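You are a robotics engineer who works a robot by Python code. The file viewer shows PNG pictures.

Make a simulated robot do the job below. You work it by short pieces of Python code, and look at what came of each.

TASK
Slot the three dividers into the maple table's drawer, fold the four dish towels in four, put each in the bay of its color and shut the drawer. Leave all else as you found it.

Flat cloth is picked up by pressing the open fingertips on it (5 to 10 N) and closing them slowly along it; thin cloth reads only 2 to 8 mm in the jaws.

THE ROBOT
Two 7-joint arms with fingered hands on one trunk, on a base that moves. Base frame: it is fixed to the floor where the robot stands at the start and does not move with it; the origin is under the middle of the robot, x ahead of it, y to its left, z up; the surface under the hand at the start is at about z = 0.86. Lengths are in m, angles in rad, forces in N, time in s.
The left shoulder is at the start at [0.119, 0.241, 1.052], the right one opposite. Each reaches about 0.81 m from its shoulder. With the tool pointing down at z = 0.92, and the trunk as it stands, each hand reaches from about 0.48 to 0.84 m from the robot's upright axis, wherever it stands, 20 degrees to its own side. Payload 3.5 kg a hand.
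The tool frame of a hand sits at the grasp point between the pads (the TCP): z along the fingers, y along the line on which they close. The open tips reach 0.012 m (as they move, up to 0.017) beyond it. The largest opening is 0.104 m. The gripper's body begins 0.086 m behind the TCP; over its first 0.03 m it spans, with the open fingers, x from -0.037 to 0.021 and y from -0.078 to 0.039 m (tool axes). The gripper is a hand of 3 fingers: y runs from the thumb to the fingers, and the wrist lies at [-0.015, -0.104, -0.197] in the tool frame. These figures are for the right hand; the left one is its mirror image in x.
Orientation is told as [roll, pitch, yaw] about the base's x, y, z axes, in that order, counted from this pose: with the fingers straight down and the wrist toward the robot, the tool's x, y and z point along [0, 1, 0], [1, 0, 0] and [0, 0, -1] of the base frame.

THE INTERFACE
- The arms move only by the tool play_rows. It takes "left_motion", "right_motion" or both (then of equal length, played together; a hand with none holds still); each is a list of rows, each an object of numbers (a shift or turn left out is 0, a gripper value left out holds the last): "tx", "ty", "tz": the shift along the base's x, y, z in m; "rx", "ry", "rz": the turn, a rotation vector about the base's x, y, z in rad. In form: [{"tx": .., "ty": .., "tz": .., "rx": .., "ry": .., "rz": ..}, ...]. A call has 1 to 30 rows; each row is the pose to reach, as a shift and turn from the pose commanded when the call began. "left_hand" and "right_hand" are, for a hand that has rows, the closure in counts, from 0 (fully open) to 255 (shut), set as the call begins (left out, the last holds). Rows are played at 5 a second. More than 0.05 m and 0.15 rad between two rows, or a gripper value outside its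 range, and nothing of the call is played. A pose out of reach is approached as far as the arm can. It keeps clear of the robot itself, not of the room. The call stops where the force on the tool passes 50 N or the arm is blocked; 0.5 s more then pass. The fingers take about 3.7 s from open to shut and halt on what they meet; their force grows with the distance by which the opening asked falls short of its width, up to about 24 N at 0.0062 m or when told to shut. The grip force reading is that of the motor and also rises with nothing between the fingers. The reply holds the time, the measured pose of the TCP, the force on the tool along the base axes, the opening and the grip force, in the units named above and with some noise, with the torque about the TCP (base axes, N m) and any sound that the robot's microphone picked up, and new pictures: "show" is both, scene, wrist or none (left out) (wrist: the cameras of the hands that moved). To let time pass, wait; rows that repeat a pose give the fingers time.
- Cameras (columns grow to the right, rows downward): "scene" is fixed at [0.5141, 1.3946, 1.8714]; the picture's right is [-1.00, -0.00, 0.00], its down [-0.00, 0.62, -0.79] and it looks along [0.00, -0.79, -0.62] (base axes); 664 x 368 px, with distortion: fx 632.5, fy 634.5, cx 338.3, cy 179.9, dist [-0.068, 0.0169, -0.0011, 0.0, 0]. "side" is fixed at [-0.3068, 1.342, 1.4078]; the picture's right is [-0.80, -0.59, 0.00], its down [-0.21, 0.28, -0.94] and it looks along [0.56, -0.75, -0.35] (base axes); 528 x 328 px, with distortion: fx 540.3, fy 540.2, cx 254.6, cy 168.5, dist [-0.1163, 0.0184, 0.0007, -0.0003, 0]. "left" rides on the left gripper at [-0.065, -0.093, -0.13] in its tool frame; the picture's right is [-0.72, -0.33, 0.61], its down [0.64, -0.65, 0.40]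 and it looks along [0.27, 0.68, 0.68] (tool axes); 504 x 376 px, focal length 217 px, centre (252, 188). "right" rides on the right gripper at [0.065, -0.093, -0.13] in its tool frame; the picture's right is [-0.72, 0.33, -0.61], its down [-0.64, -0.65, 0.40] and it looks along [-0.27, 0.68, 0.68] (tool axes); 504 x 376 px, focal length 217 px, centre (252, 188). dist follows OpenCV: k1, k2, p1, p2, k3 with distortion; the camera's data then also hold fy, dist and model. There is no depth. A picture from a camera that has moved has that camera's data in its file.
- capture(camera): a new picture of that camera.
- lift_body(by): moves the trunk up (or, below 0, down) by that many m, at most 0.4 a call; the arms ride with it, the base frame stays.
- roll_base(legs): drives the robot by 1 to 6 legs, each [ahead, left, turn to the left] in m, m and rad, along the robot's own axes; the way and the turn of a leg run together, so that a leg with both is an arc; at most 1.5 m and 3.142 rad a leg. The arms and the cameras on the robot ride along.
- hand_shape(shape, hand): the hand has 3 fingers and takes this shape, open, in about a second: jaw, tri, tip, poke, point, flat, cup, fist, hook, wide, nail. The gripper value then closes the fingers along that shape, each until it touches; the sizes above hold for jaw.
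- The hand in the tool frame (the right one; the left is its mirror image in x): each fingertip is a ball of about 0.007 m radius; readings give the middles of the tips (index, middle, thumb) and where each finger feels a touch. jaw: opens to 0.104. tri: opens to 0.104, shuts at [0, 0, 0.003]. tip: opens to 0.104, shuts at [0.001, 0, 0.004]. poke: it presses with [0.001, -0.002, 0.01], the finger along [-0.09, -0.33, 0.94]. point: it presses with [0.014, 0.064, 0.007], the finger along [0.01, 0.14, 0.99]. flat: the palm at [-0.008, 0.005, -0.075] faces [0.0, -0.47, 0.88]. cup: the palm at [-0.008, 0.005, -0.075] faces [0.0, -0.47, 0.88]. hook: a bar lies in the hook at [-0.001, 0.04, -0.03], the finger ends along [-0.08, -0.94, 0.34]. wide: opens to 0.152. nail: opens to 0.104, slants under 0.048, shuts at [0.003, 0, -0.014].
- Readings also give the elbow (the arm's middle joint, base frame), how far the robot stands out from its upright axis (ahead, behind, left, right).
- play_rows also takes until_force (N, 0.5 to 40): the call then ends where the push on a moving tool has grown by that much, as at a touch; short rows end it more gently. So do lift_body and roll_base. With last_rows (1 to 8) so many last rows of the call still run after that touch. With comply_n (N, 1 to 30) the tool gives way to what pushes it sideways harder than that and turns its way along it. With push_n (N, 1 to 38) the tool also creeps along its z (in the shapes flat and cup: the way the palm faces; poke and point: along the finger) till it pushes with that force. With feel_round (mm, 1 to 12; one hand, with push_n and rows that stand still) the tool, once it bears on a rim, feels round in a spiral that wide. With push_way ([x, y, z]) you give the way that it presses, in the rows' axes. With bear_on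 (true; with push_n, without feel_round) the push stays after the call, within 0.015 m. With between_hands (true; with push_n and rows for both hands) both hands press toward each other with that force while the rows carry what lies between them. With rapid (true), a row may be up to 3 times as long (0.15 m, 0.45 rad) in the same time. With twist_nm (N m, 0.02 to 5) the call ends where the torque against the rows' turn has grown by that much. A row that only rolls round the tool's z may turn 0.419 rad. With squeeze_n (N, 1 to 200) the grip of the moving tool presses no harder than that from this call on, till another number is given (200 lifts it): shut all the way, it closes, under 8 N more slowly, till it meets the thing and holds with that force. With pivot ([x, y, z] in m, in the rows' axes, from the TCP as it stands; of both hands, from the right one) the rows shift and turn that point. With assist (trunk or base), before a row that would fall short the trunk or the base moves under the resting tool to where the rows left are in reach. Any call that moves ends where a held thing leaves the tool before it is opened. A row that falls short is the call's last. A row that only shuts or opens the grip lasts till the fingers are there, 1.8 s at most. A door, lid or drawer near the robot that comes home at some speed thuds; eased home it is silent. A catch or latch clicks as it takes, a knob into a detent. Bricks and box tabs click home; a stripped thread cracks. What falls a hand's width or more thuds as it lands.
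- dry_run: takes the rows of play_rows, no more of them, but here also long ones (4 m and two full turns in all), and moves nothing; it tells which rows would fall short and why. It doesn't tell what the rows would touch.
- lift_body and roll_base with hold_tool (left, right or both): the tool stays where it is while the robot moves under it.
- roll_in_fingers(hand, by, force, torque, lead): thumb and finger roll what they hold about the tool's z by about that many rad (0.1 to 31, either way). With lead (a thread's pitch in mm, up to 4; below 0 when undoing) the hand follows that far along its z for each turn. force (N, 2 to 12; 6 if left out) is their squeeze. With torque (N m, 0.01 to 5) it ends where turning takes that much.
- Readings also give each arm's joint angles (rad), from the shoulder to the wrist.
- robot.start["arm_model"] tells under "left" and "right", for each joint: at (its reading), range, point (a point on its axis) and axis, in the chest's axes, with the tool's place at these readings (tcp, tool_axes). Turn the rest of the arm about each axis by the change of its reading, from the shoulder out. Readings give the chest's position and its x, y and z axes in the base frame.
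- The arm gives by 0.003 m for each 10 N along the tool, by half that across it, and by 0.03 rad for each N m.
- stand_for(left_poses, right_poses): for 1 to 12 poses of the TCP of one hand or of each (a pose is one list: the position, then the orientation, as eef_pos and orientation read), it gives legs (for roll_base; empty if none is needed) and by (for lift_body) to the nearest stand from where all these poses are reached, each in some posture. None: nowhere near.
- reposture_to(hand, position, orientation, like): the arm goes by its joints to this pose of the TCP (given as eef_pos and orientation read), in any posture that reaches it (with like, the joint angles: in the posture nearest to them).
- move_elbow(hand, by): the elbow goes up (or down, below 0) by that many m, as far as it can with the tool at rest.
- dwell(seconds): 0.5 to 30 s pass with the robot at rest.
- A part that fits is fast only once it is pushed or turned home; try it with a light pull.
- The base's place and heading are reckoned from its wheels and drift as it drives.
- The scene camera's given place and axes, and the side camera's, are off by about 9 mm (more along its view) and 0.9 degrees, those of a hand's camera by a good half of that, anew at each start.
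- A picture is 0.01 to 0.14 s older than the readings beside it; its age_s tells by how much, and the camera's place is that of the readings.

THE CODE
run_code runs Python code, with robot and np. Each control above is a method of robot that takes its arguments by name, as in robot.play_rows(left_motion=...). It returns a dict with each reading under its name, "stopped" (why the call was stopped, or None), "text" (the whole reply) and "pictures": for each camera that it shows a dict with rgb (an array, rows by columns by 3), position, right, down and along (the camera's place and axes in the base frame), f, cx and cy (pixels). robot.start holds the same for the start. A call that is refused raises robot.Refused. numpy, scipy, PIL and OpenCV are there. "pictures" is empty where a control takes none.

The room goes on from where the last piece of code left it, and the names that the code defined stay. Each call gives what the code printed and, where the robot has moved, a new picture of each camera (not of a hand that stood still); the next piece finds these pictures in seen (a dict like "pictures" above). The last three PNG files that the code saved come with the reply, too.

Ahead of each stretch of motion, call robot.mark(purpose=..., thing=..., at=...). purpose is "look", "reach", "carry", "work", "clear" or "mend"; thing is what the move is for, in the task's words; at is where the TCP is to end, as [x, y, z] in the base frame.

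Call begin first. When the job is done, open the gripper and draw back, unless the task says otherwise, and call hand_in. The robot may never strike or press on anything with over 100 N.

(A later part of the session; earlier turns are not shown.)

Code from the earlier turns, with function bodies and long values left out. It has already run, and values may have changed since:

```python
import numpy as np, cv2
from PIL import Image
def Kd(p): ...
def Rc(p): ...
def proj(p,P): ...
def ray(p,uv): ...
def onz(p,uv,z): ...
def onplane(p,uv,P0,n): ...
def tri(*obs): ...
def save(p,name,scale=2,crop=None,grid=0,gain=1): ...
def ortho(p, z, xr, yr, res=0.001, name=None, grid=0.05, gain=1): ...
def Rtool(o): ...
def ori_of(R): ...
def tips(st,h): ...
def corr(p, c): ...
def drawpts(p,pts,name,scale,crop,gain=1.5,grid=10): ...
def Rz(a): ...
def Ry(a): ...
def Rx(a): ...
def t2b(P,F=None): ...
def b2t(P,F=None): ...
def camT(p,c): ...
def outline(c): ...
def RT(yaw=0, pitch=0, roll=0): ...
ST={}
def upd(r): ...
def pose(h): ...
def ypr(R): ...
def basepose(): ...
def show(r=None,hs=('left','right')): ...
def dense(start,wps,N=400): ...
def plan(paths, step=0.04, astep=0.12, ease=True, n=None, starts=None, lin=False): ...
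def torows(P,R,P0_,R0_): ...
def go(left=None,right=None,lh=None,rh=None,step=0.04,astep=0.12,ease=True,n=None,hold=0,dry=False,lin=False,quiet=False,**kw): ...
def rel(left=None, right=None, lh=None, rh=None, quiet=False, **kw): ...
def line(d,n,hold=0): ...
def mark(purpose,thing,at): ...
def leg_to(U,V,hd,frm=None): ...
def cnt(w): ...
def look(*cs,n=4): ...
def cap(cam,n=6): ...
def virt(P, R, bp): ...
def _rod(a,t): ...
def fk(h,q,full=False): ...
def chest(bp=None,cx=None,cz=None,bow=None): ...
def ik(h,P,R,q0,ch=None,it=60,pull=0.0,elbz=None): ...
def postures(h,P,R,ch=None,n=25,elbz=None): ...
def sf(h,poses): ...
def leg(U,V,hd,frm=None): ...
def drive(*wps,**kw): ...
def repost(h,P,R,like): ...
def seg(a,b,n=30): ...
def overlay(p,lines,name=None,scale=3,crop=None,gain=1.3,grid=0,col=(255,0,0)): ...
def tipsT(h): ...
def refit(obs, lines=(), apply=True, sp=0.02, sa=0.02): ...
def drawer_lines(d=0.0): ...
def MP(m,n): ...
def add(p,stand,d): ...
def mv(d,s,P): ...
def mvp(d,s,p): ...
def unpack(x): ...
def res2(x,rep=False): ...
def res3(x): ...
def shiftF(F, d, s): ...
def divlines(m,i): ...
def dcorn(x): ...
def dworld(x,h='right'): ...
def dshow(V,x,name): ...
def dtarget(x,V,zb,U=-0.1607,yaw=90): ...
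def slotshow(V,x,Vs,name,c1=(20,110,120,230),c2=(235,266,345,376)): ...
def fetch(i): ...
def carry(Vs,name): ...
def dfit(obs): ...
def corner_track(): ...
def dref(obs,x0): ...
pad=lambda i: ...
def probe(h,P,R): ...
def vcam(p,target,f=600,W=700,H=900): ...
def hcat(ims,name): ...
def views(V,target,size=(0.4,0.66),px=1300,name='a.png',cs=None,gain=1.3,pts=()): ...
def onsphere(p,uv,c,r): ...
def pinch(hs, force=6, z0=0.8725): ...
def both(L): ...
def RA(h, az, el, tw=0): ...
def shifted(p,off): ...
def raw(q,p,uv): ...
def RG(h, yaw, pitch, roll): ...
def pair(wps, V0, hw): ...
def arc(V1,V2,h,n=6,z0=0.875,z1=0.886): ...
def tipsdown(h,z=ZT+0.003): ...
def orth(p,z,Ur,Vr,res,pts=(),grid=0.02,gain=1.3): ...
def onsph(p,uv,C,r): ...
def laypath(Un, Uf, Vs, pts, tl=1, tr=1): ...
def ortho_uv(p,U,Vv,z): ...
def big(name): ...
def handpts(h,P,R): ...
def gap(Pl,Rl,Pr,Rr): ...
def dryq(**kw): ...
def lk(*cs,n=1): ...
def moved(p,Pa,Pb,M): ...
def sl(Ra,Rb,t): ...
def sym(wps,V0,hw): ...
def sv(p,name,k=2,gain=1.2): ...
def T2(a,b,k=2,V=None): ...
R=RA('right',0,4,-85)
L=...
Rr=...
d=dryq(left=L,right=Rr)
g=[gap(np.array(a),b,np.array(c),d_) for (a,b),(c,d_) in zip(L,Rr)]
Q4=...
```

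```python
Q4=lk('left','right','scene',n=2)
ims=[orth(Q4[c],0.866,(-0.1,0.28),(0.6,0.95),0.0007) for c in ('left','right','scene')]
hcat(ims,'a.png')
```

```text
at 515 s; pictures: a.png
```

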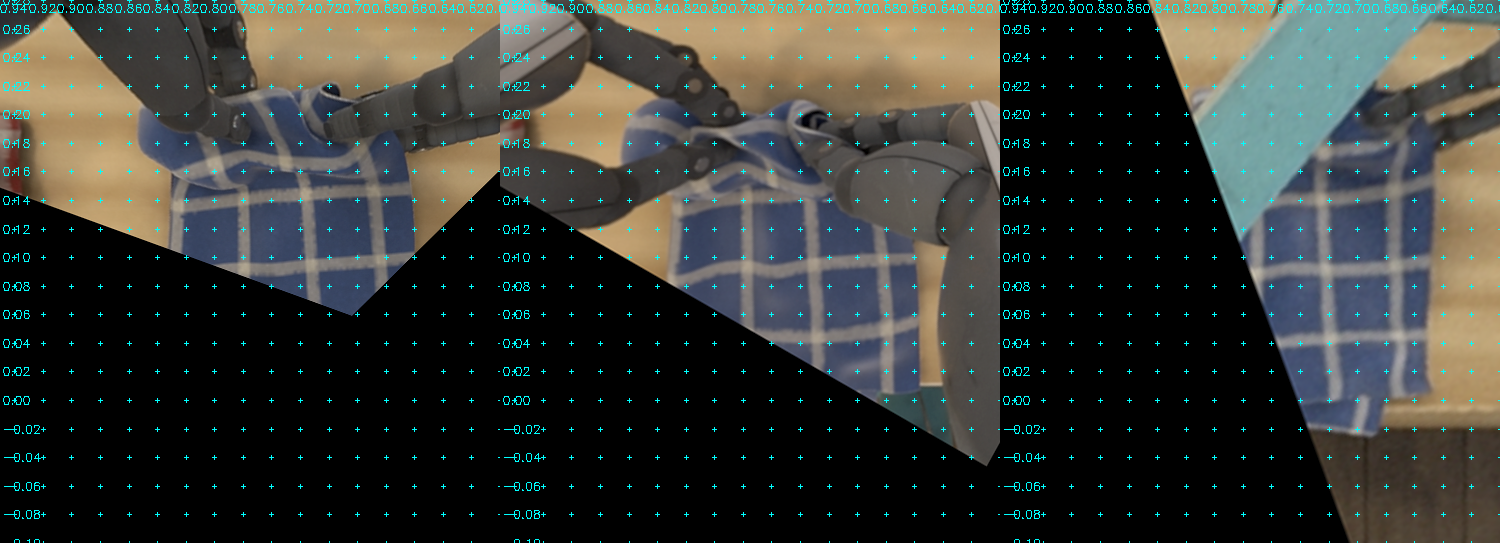

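```python
Q4=lk('left','right','scene','side',n=4)
def crop(p,x0,y0,x1,y1,k,name,gain=1.4):
    im=np.clip(p['rgb'][y0:y1,x0:x1].astype(float)*gain,0,255).astype(np.uint8)
    im=cv2.resize(im,None,fx=k,fy=k,interpolation=cv2.INTER_CUBIC)
    if name: Image.fromarray(im).save(name)
    return im
crop(Q4['scene'],110,280,260,368,8,'a.png')
crop(Q4['right'],110,190,470,376,4,'b.png')
crop(Q4['left'],180,140,504,376,4,'c.png')
```

```text
at 515 s; pictures: a.png, b.png, c.png
```

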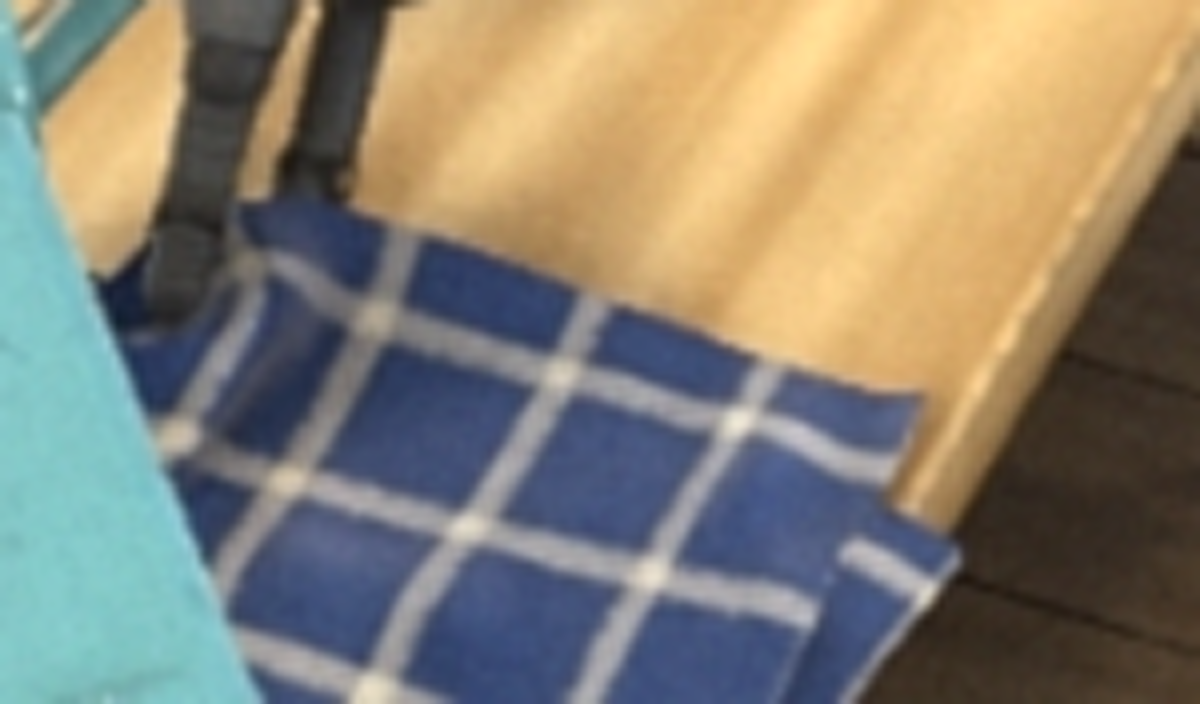

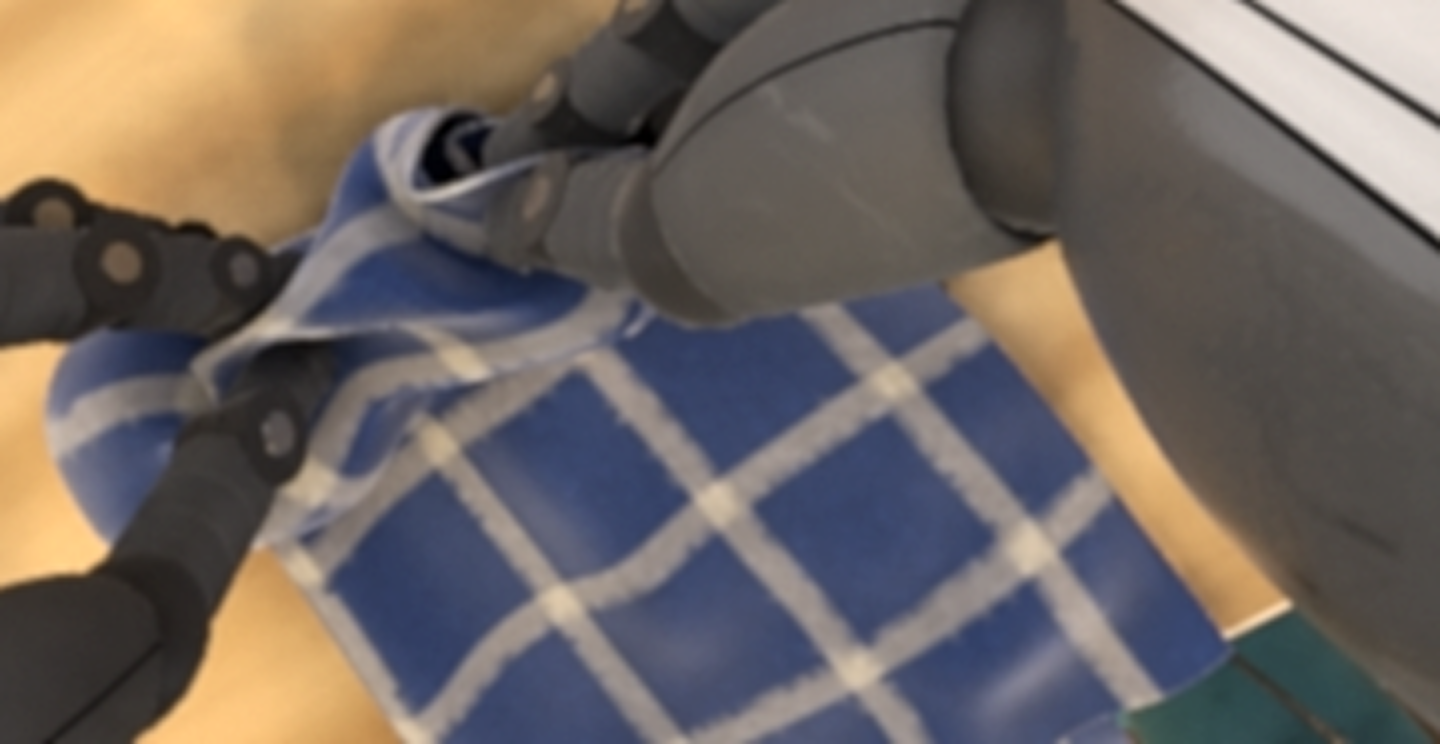

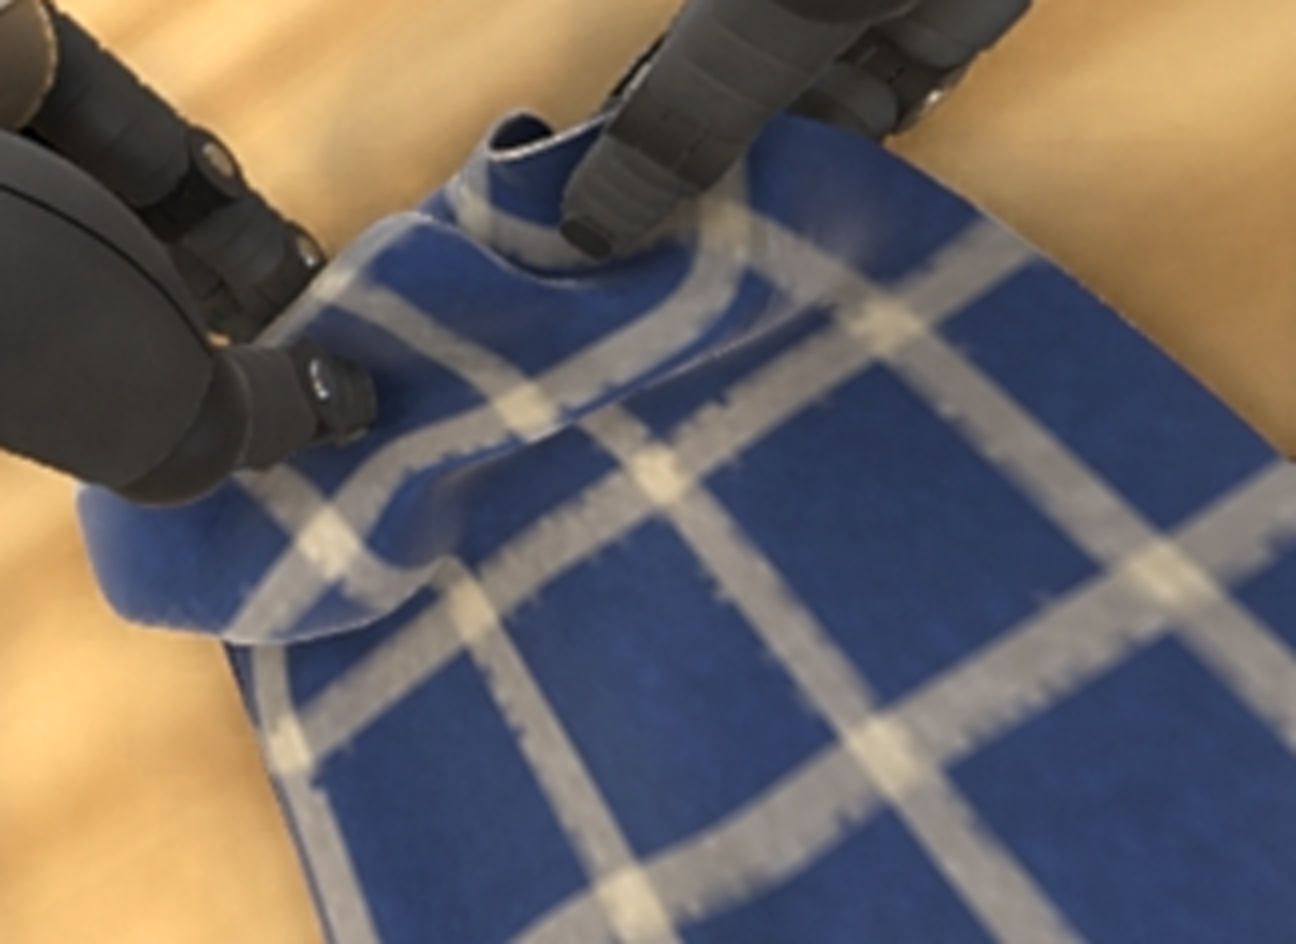

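```python
Pl,Rl=pose('left')
Rr=[((0.15,0.697,0.895),RA('right',0,34,-78)),((0.065,0.688,0.889),RA('right',5,33,-86))]
d=dryq(right=Rr);print(d)
g=[gap(Pl,Rl,np.array(c),d_) for (c,d_) in Rr];print(g)
if 'every' in d and min(x[0] for x in g)>0.025:
    mark('mend','blue dish towel',(0.065,0.688,0.889))
    r=rel(right=[(0,0,0.001)]*3,rh=cnt(0.024),quiet=True)
    r=go(right=Rr,step=0.015,hold=1)
    Q4=lk('left','right','scene',n=2)
    sv(Q4['left'],'a.png');sv(Q4['right'],'b.png');crop(Q4['scene'],110,250,290,368,6,'c.png')
```

```text
every row is in reach
[(np.float64(0.054), 6, 6), (np.float64(0.058), 6, 6)]
t=519.0 stopped=None base [-0.509  0.665  0.161] chest z 1.0562
  right [0.0658 0.6876 0.8914] [-87.3 -56.5   6.4] F [3.2 0.1 3.5] w 0.0244 gf 0.0 elb [-0.1   0.34  1.06] q [1.9, 0.38, -1.52, 1.55, 1.67, -1.3, 2.78]
  | right_touch: [-, [-0.0109, 0.038, -0.0014], -]
  | right joints allow a turn about the tool's z of: [1.222, -6.283]
at 519 s; pictures: scene, right, side, a.png, b.png, c.png
```

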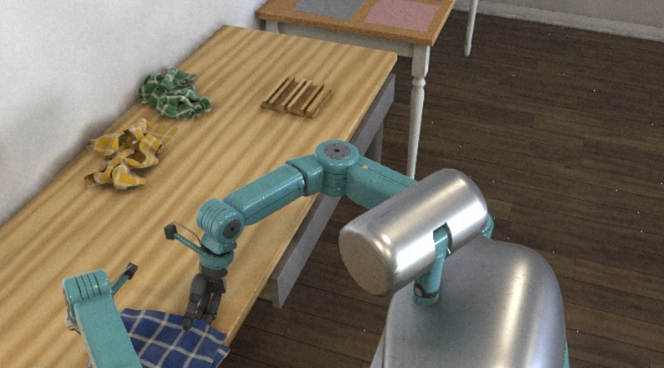

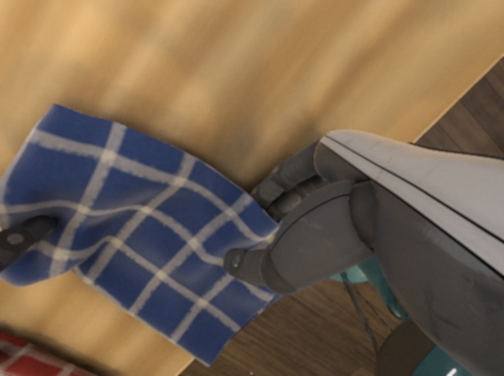

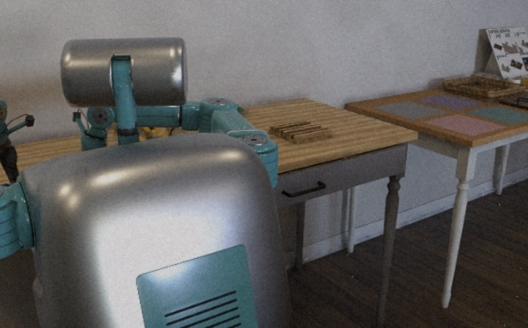

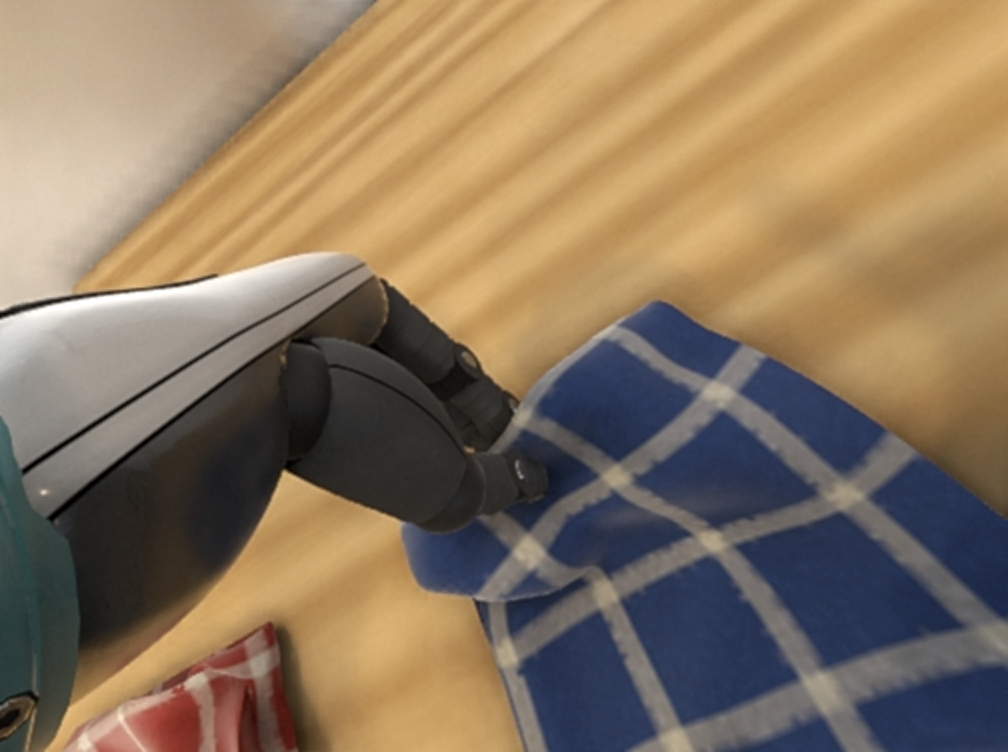

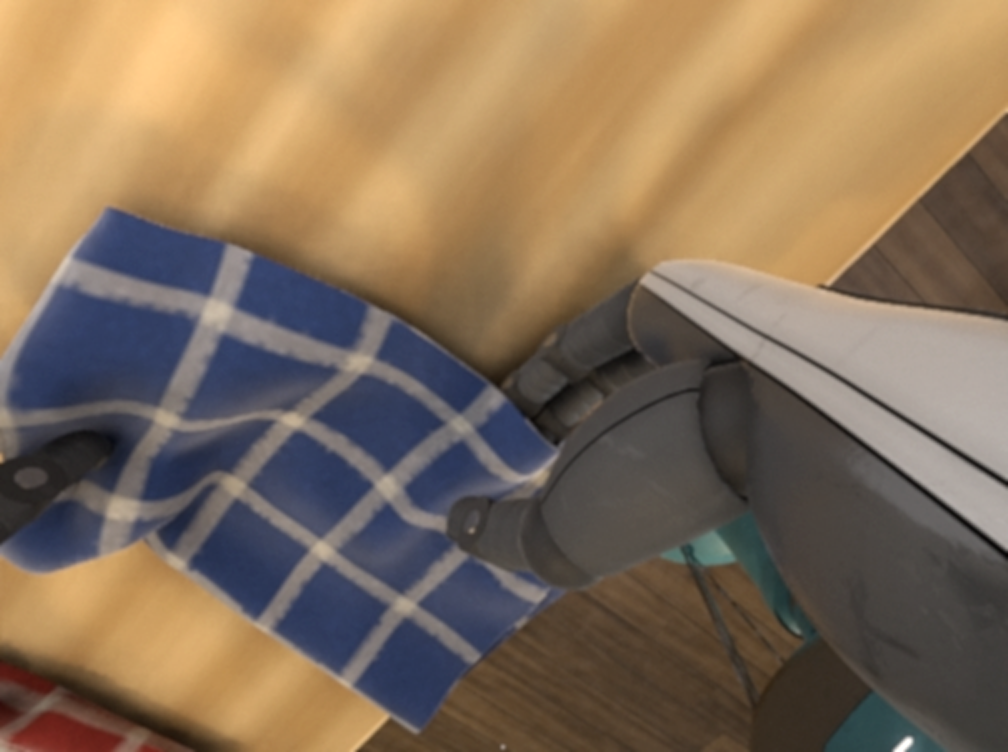

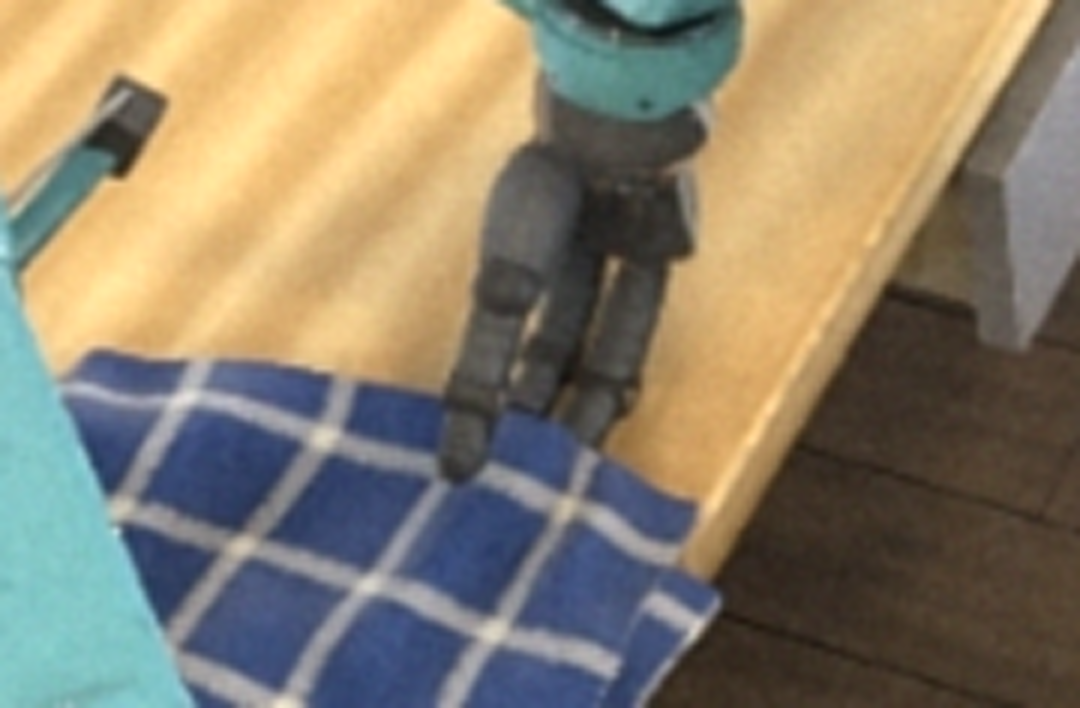

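```python
ims=[orth(Q4[c],0.868,(-0.1,0.28),(0.6,0.95),0.0007) for c in ('left','right','scene')]
hcat(ims,'a.png');print(tipsT('right'))
```

```text
[[0.0728 0.6803 0.8741]
 [0.0551 0.6823 0.8752]
 [0.0661 0.7012 0.9069]]
at 519 s; pictures: a.png
```

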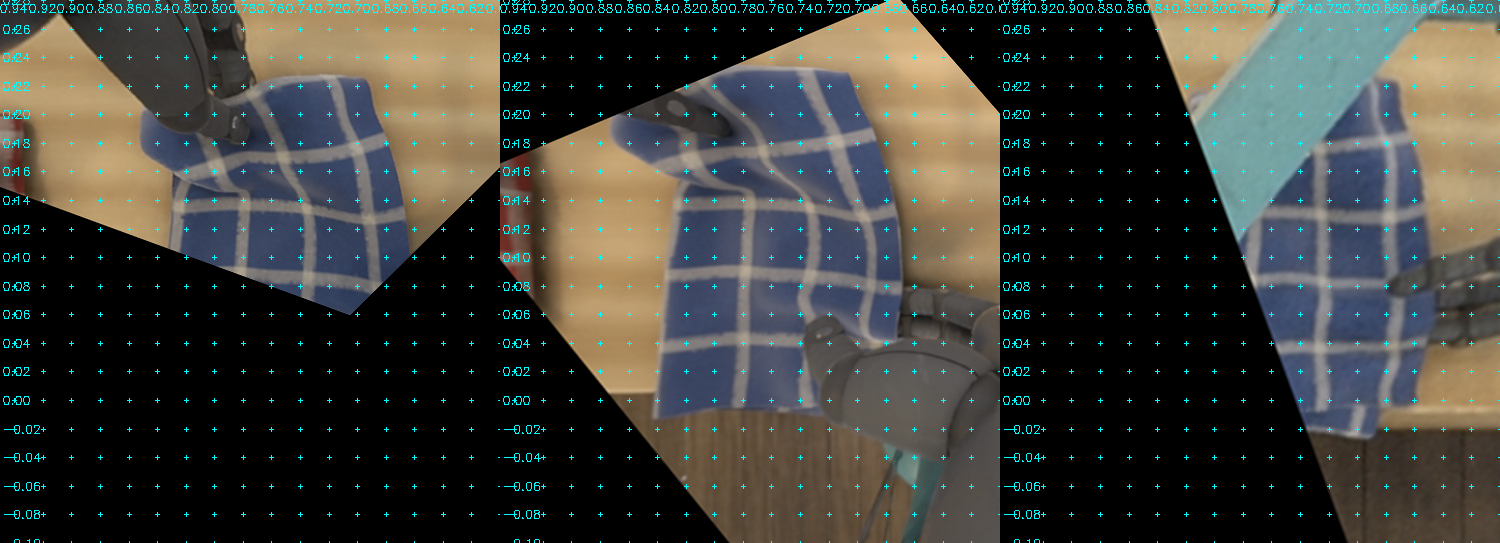

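```python
Rq=RA('right',5,35,-86)
r=go(right=[((0.066,0.690,0.892),Rq)],rh=255,n=4,hold=4)
if ST['right_grip_force']>12 if 'right_grip_force' in ST else True:
    r=go(right=[((0.056,0.697,0.892),Rq),((0.046,0.703,0.888),RA('right',8,38,-86))],left=[((0.196,0.776,0.887),RG('left',0,-17,9)),((0.198,0.773,0.880),RG('left',0,-20,9))],step=0.008,hold=1)
Q4=lk('left','right','scene',n=2)
ims=[orth(Q4[c],0.868,(-0.1,0.28),(0.6,0.95),0.0007) for c in ('left','right','scene')]
hcat(ims,'a.png')
```

```text
t=521.0 stopped=None base [-0.509  0.665  0.161] chest z 1.0561
  right [0.0655 0.6902 0.8899] [-87.7 -55.3   5.9] F [ 0.4 -0.1 -3.1] w 0.0 gf 23.8 elb [-0.1   0.34  1.07] q [1.9, 0.36, -1.52, 1.54, 1.67, -1.31, 2.78]
  | right joints allow a turn about the tool's z of: [1.047, -6.283]
t=522.7 stopped=None base [-0.509  0.665  0.161] chest z 1.0562
  left [0.1979 0.7729 0.8802] [ -0.2 -20.   -8.9] F [-1.   0.9  2.6] w 0.0 gf 24.1 elb [-0.09  0.93  1.07] q [1.91, 0.19, -1.49, 0.71, 1.5, -1.35, 0.59]
  right [0.046  0.7033 0.8878] [-91.7 -51.6   5.1] F [-0.6 -0.8 -2.2] w 0.0 gf 24.0 elb [-0.09  0.36  1.08] q [1.94, 0.31, -1.55, 1.59, 1.65, -1.35, 2.95]
  | left joints allow a turn about the tool's z of: [0.524, -0.524]
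  | right joints allow a turn about the tool's z of: [0.873, -6.283]
at 523 s; pictures: scene, right, left, side, a.png
```

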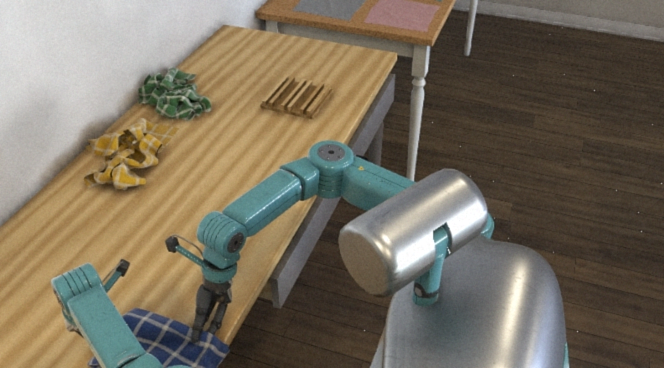

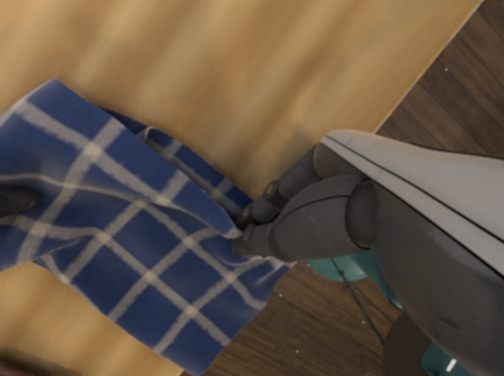

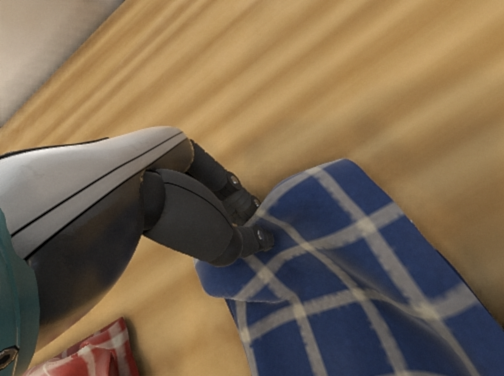

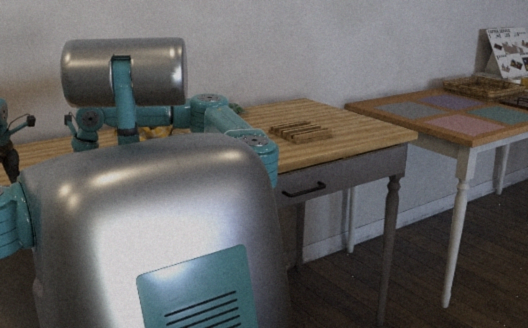

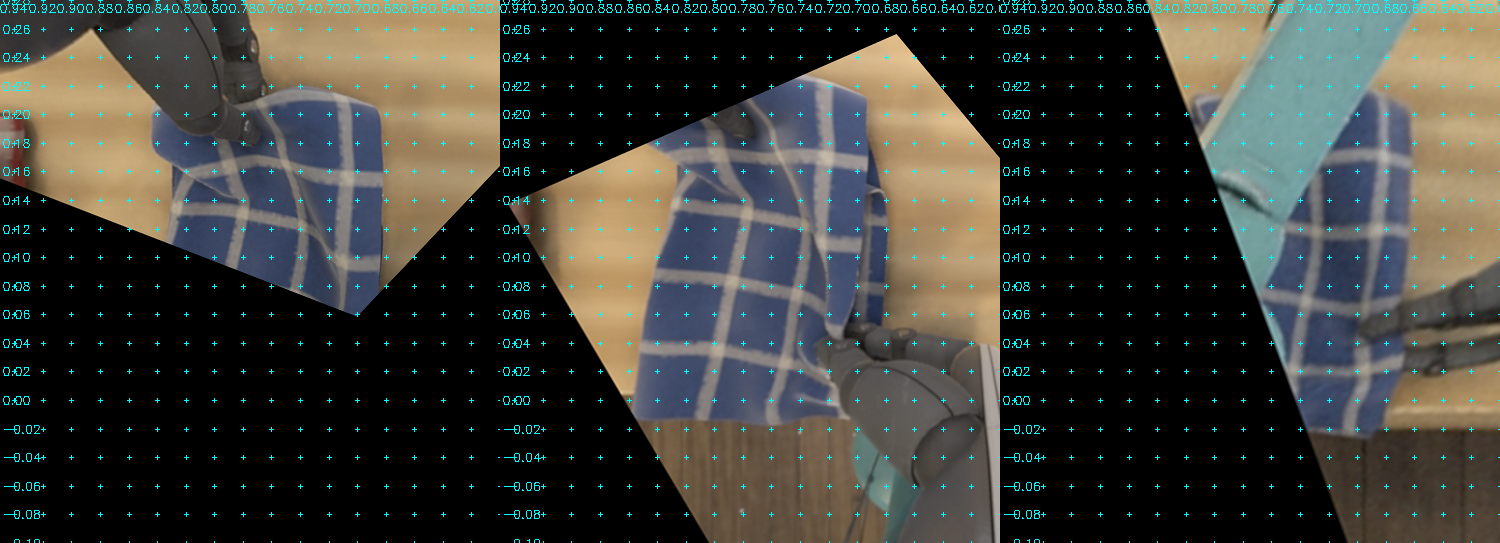

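```python
mark('clear','blue dish towel',(0.05,0.58,0.96))
r=rel(right=[(0,-0.001,0.002),(0,-0.003,0.003),(0,-0.006,0.004)],rh=cnt(0.024),quiet=True)
r=go(right=[((0.046,0.67,0.892),RA('right',8,38,-86)),((0.048,0.635,0.90),RA('right',8,40,-80)),((0.06,0.575,0.97),RA('right',10,45,-60))],step=0.025,quiet=True)
mark('clear','blue dish towel',(0.25,0.78,0.96))
r=rel(left=[(0.002,0,0.001),(0.005,0,0.002),(0.009,0,0.002)],lh=cnt(0.026),quiet=True)
r=go(left=[((0.222,0.775,0.882),RG('left',0,-14,8)),((0.245,0.777,0.89),RG('left',0,-6,7)),((0.255,0.785,0.96),RG('left',0,8,5))],step=0.02,hold=1)
Q4=lk('left','right','scene',n=2)
ims=[orth(Q4[c],0.868,(-0.1,0.28),(0.6,0.95),0.0007) for c in ('left','right','scene')]
hcat(ims,'a.png')
```

```text
t=528.9 stopped=None base [-0.509  0.665  0.161] chest z 1.0553
  left [0.2552 0.7853 0.96  ] [ 0.2  7.9 -5.1] F [-0.8  0.4  0. ] w 0.0262 gf 0.0 elb [-0.1   0.98  1.1 ] q [2.03, 0.35, -1.58, 1.07, 1.2, -1.06, 0.85]
  | left joints allow a turn about the tool's z of: [0.873, -0.873]
at 529 s; pictures: scene, right, left, side, a.png
```

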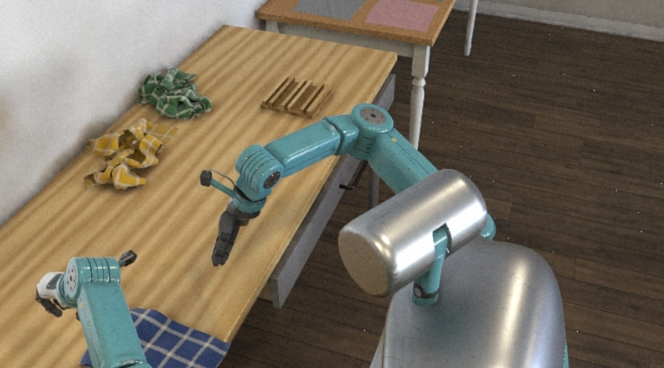

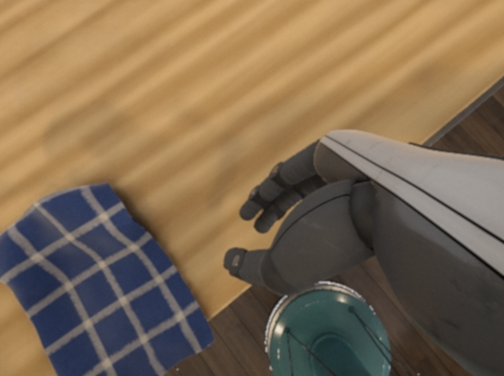

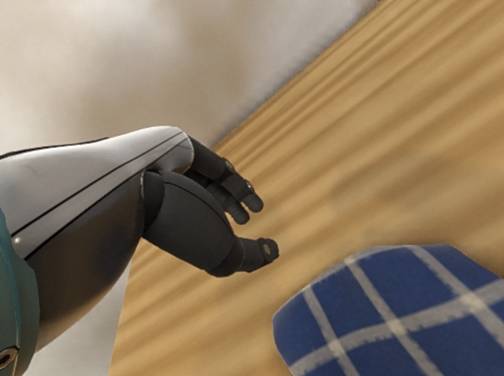

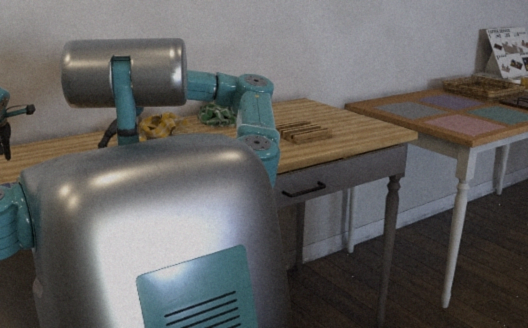

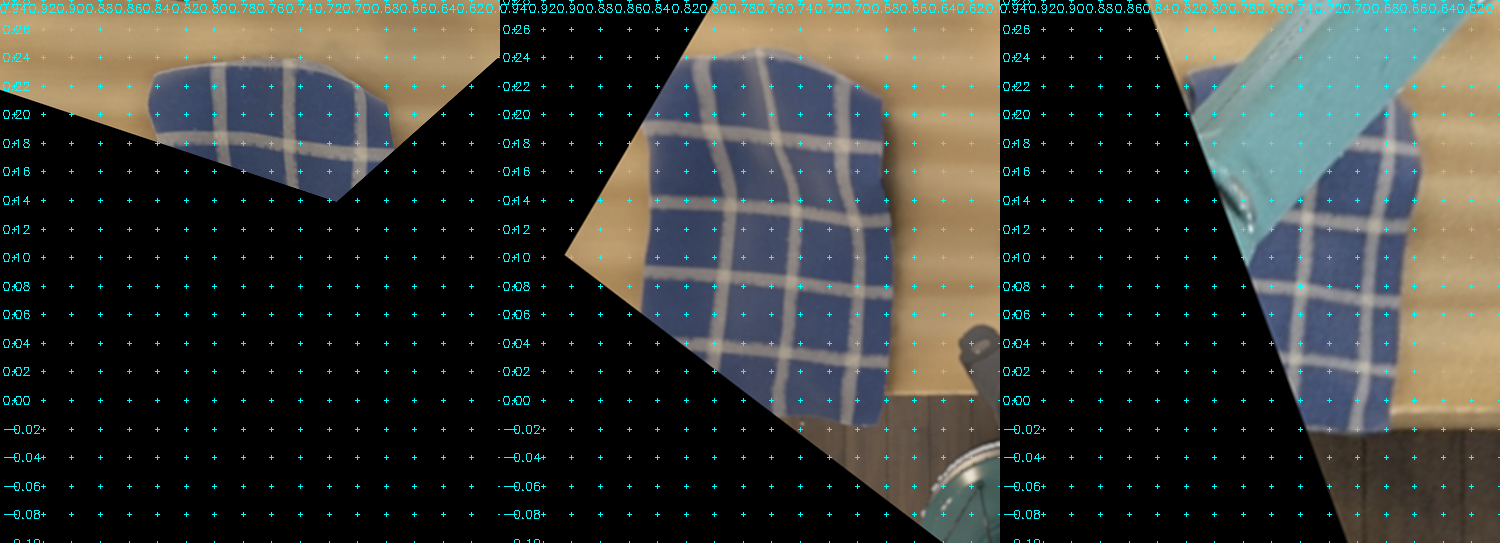

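```python
Q4=lk('scene','side','right',n=5)
crop(Q4['scene'],70,55,230,200,8,'a.png',gain=1.1)
im=orth(Q4['scene'],0.862,(0.34,0.70),(-0.28,0.46),0.0005,gain=1.1);Image.fromarray(im).save('b.png')
```

```text
at 529 s; pictures: a.png, b.png
```

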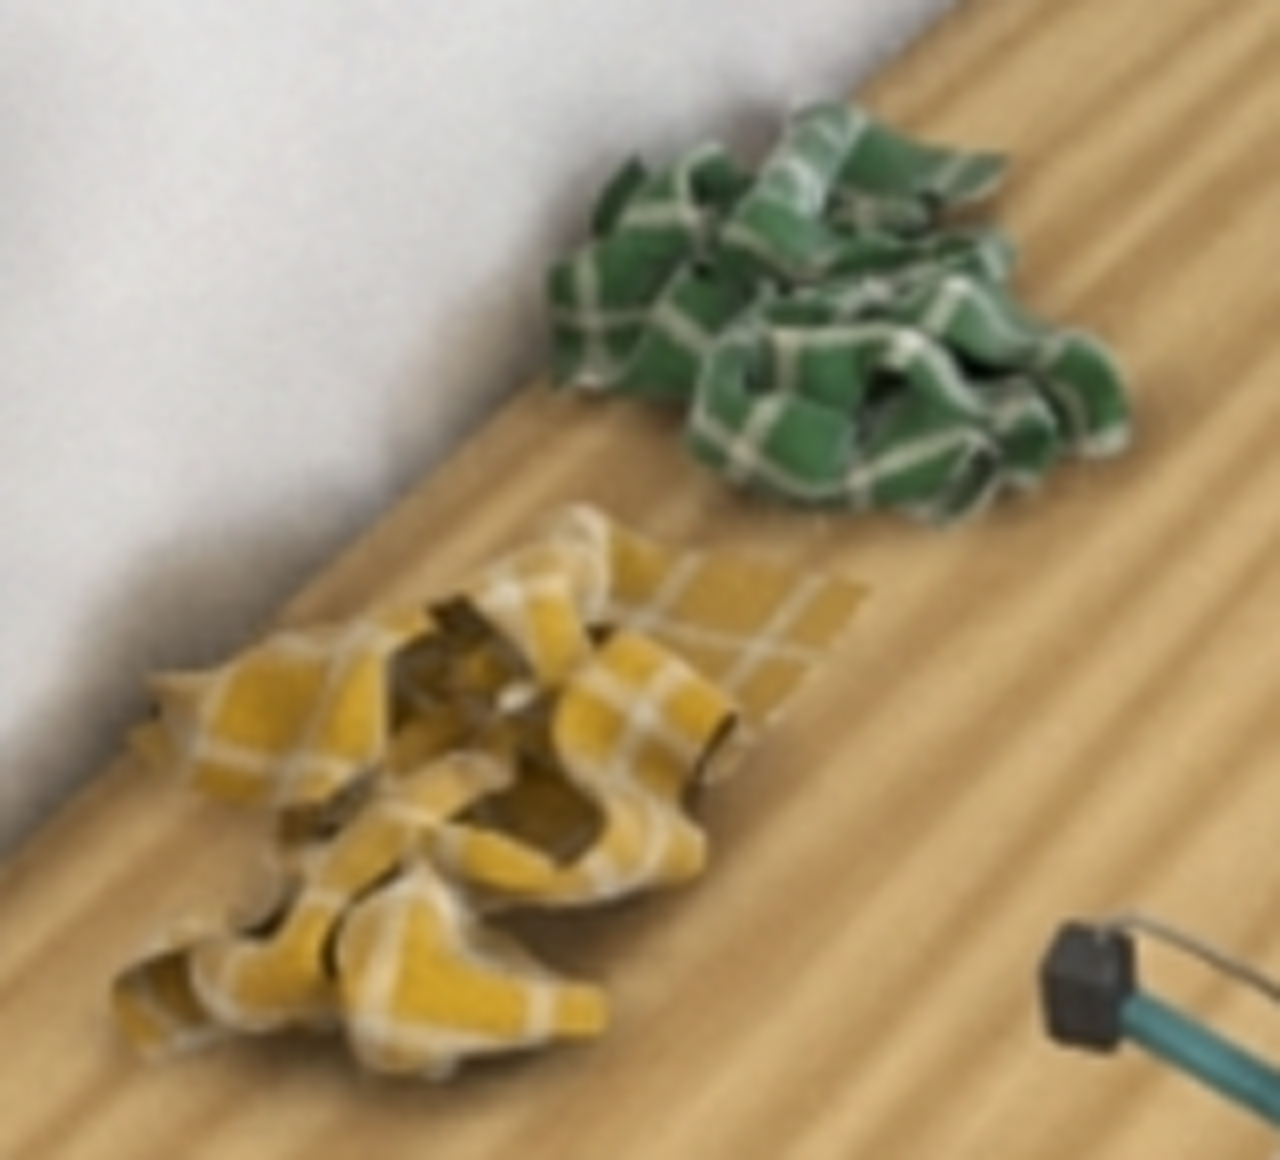

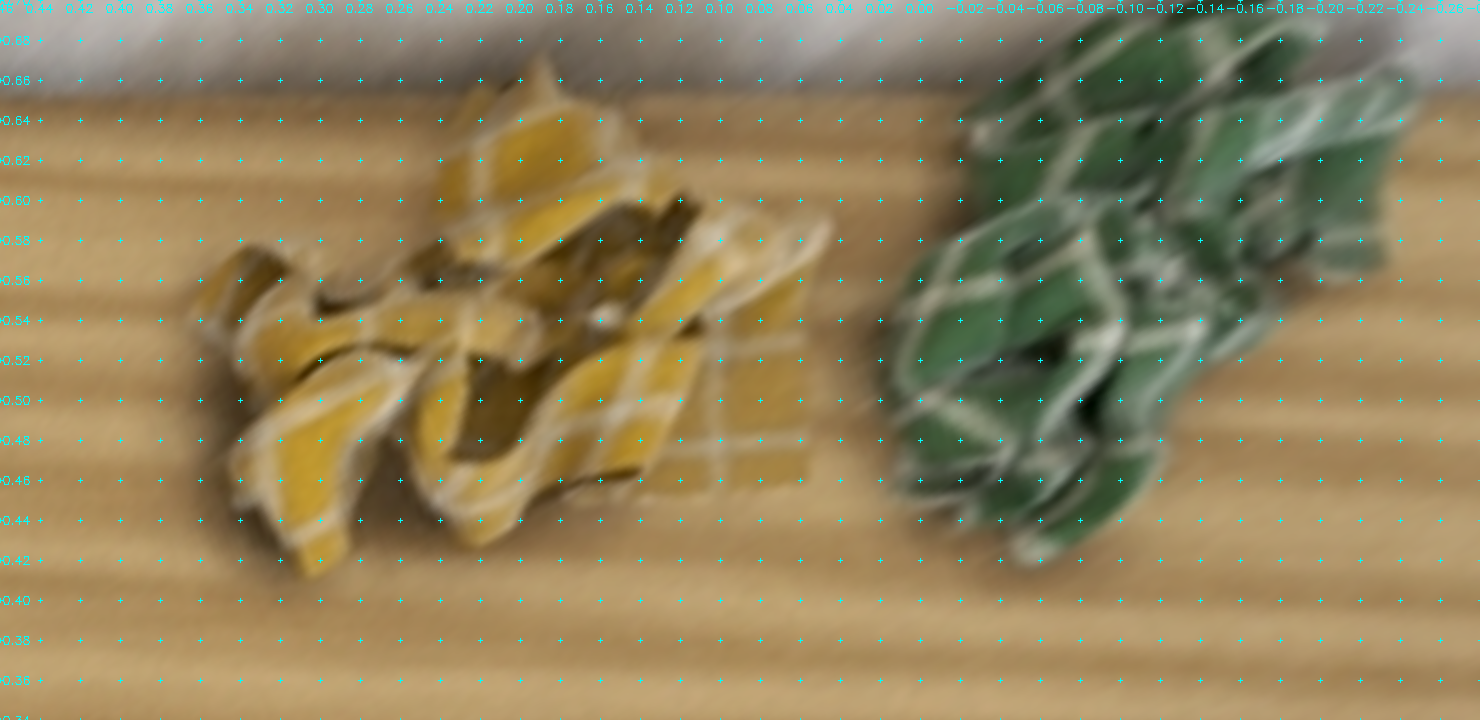

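```python
mark('reach','yellow dish towel',(0.26,0.27,0.97))
r=drive((-0.31,0.36,0))
show()
Rr=[((0.38,0.16,0.98),RT(8,12)),((0.452,0.092,0.93),RT(20,2))]
print(dryq(right=Rr))
```

```text
t=531.5 stopped=None base [-0.31   0.361 -0.297] chest z 1.0551
  left [0.4539 0.4813 0.9601] [-0.   7.8 -5.1] F [-0.2  0.7  0.9] w 0.0262 gf 0.0 elb [0.1  0.68 1.1 ] q [2.03, 0.35, -1.58, 1.07, 1.2, -1.07, 0.85]
  right [0.2585 0.2718 0.9694] [-61.4 -37.7  26.2] F [-0.   0.3 -2.3] w 0.0254 gf 0.2 elb [ 0.06 -0.04  1.12] q [2.11, 0.65, -1.51, 1.83, 1.57, -1.48, 2.55]
t=531.5 stopped=None base [-0.31   0.361 -0.297] chest z 1.0551
  left [0.4539 0.4813 0.9601] [-0.   7.8 -5.1] F [-0.2  0.7  0.9] w 0.0262 gf 0.0 elb [0.1  0.68 1.1 ] q [2.03, 0.35, -1.58, 1.07, 1.2, -1.07, 0.85]
  right [0.2585 0.2718 0.9694] [-61.4 -37.7  26.2] F [-0.   0.3 -2.3] w 0.0254 gf 0.2 elb [ 0.06 -0.04  1.12] q [2.11, 0.65, -1.51, 1.83, 1.57, -1.48, 2.55]
every row is in reach
at 532 s; pictures: scene, right, left, side
```

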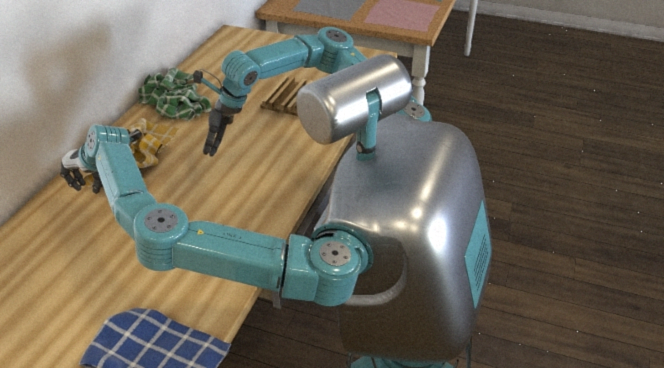

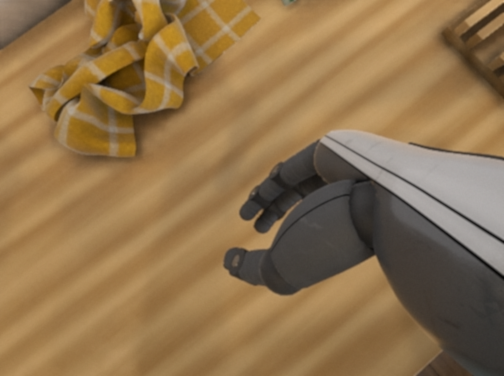

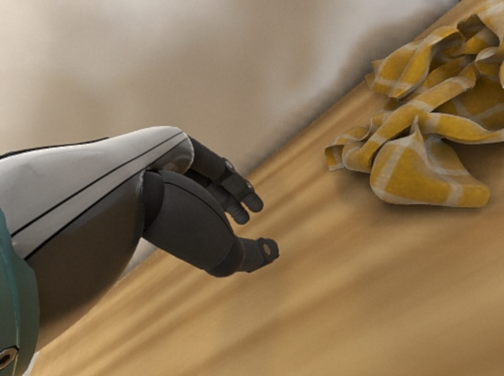

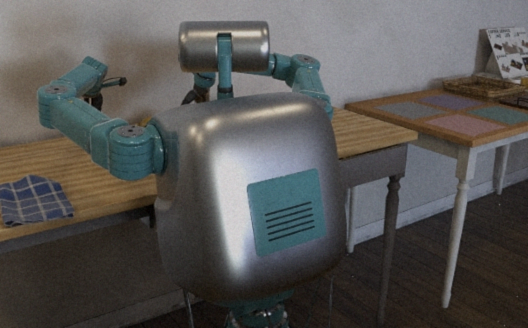

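```python
Q4=lk('left','right','scene','side',n=3)
ims=[orth(Q4[c],0.861,(0.36,0.66),(0.0,0.42),0.0006) for c in ('right','left')]
hcat(ims,'a.png')
a=crop(Q4['side'],0,160,110,240,8,None,gain=2.0);b=crop(Q4['scene'],70,288,250,368,8,None,gain=1.3)
Image.fromarray(a).save('b.png');Image.fromarray(b).save('c.png')
print(onz(Q4['right'],(260,19),0.861))
```

```text
[0.4706 0.0885 0.861 ]
at 532 s; pictures: a.png, b.png, c.png
```

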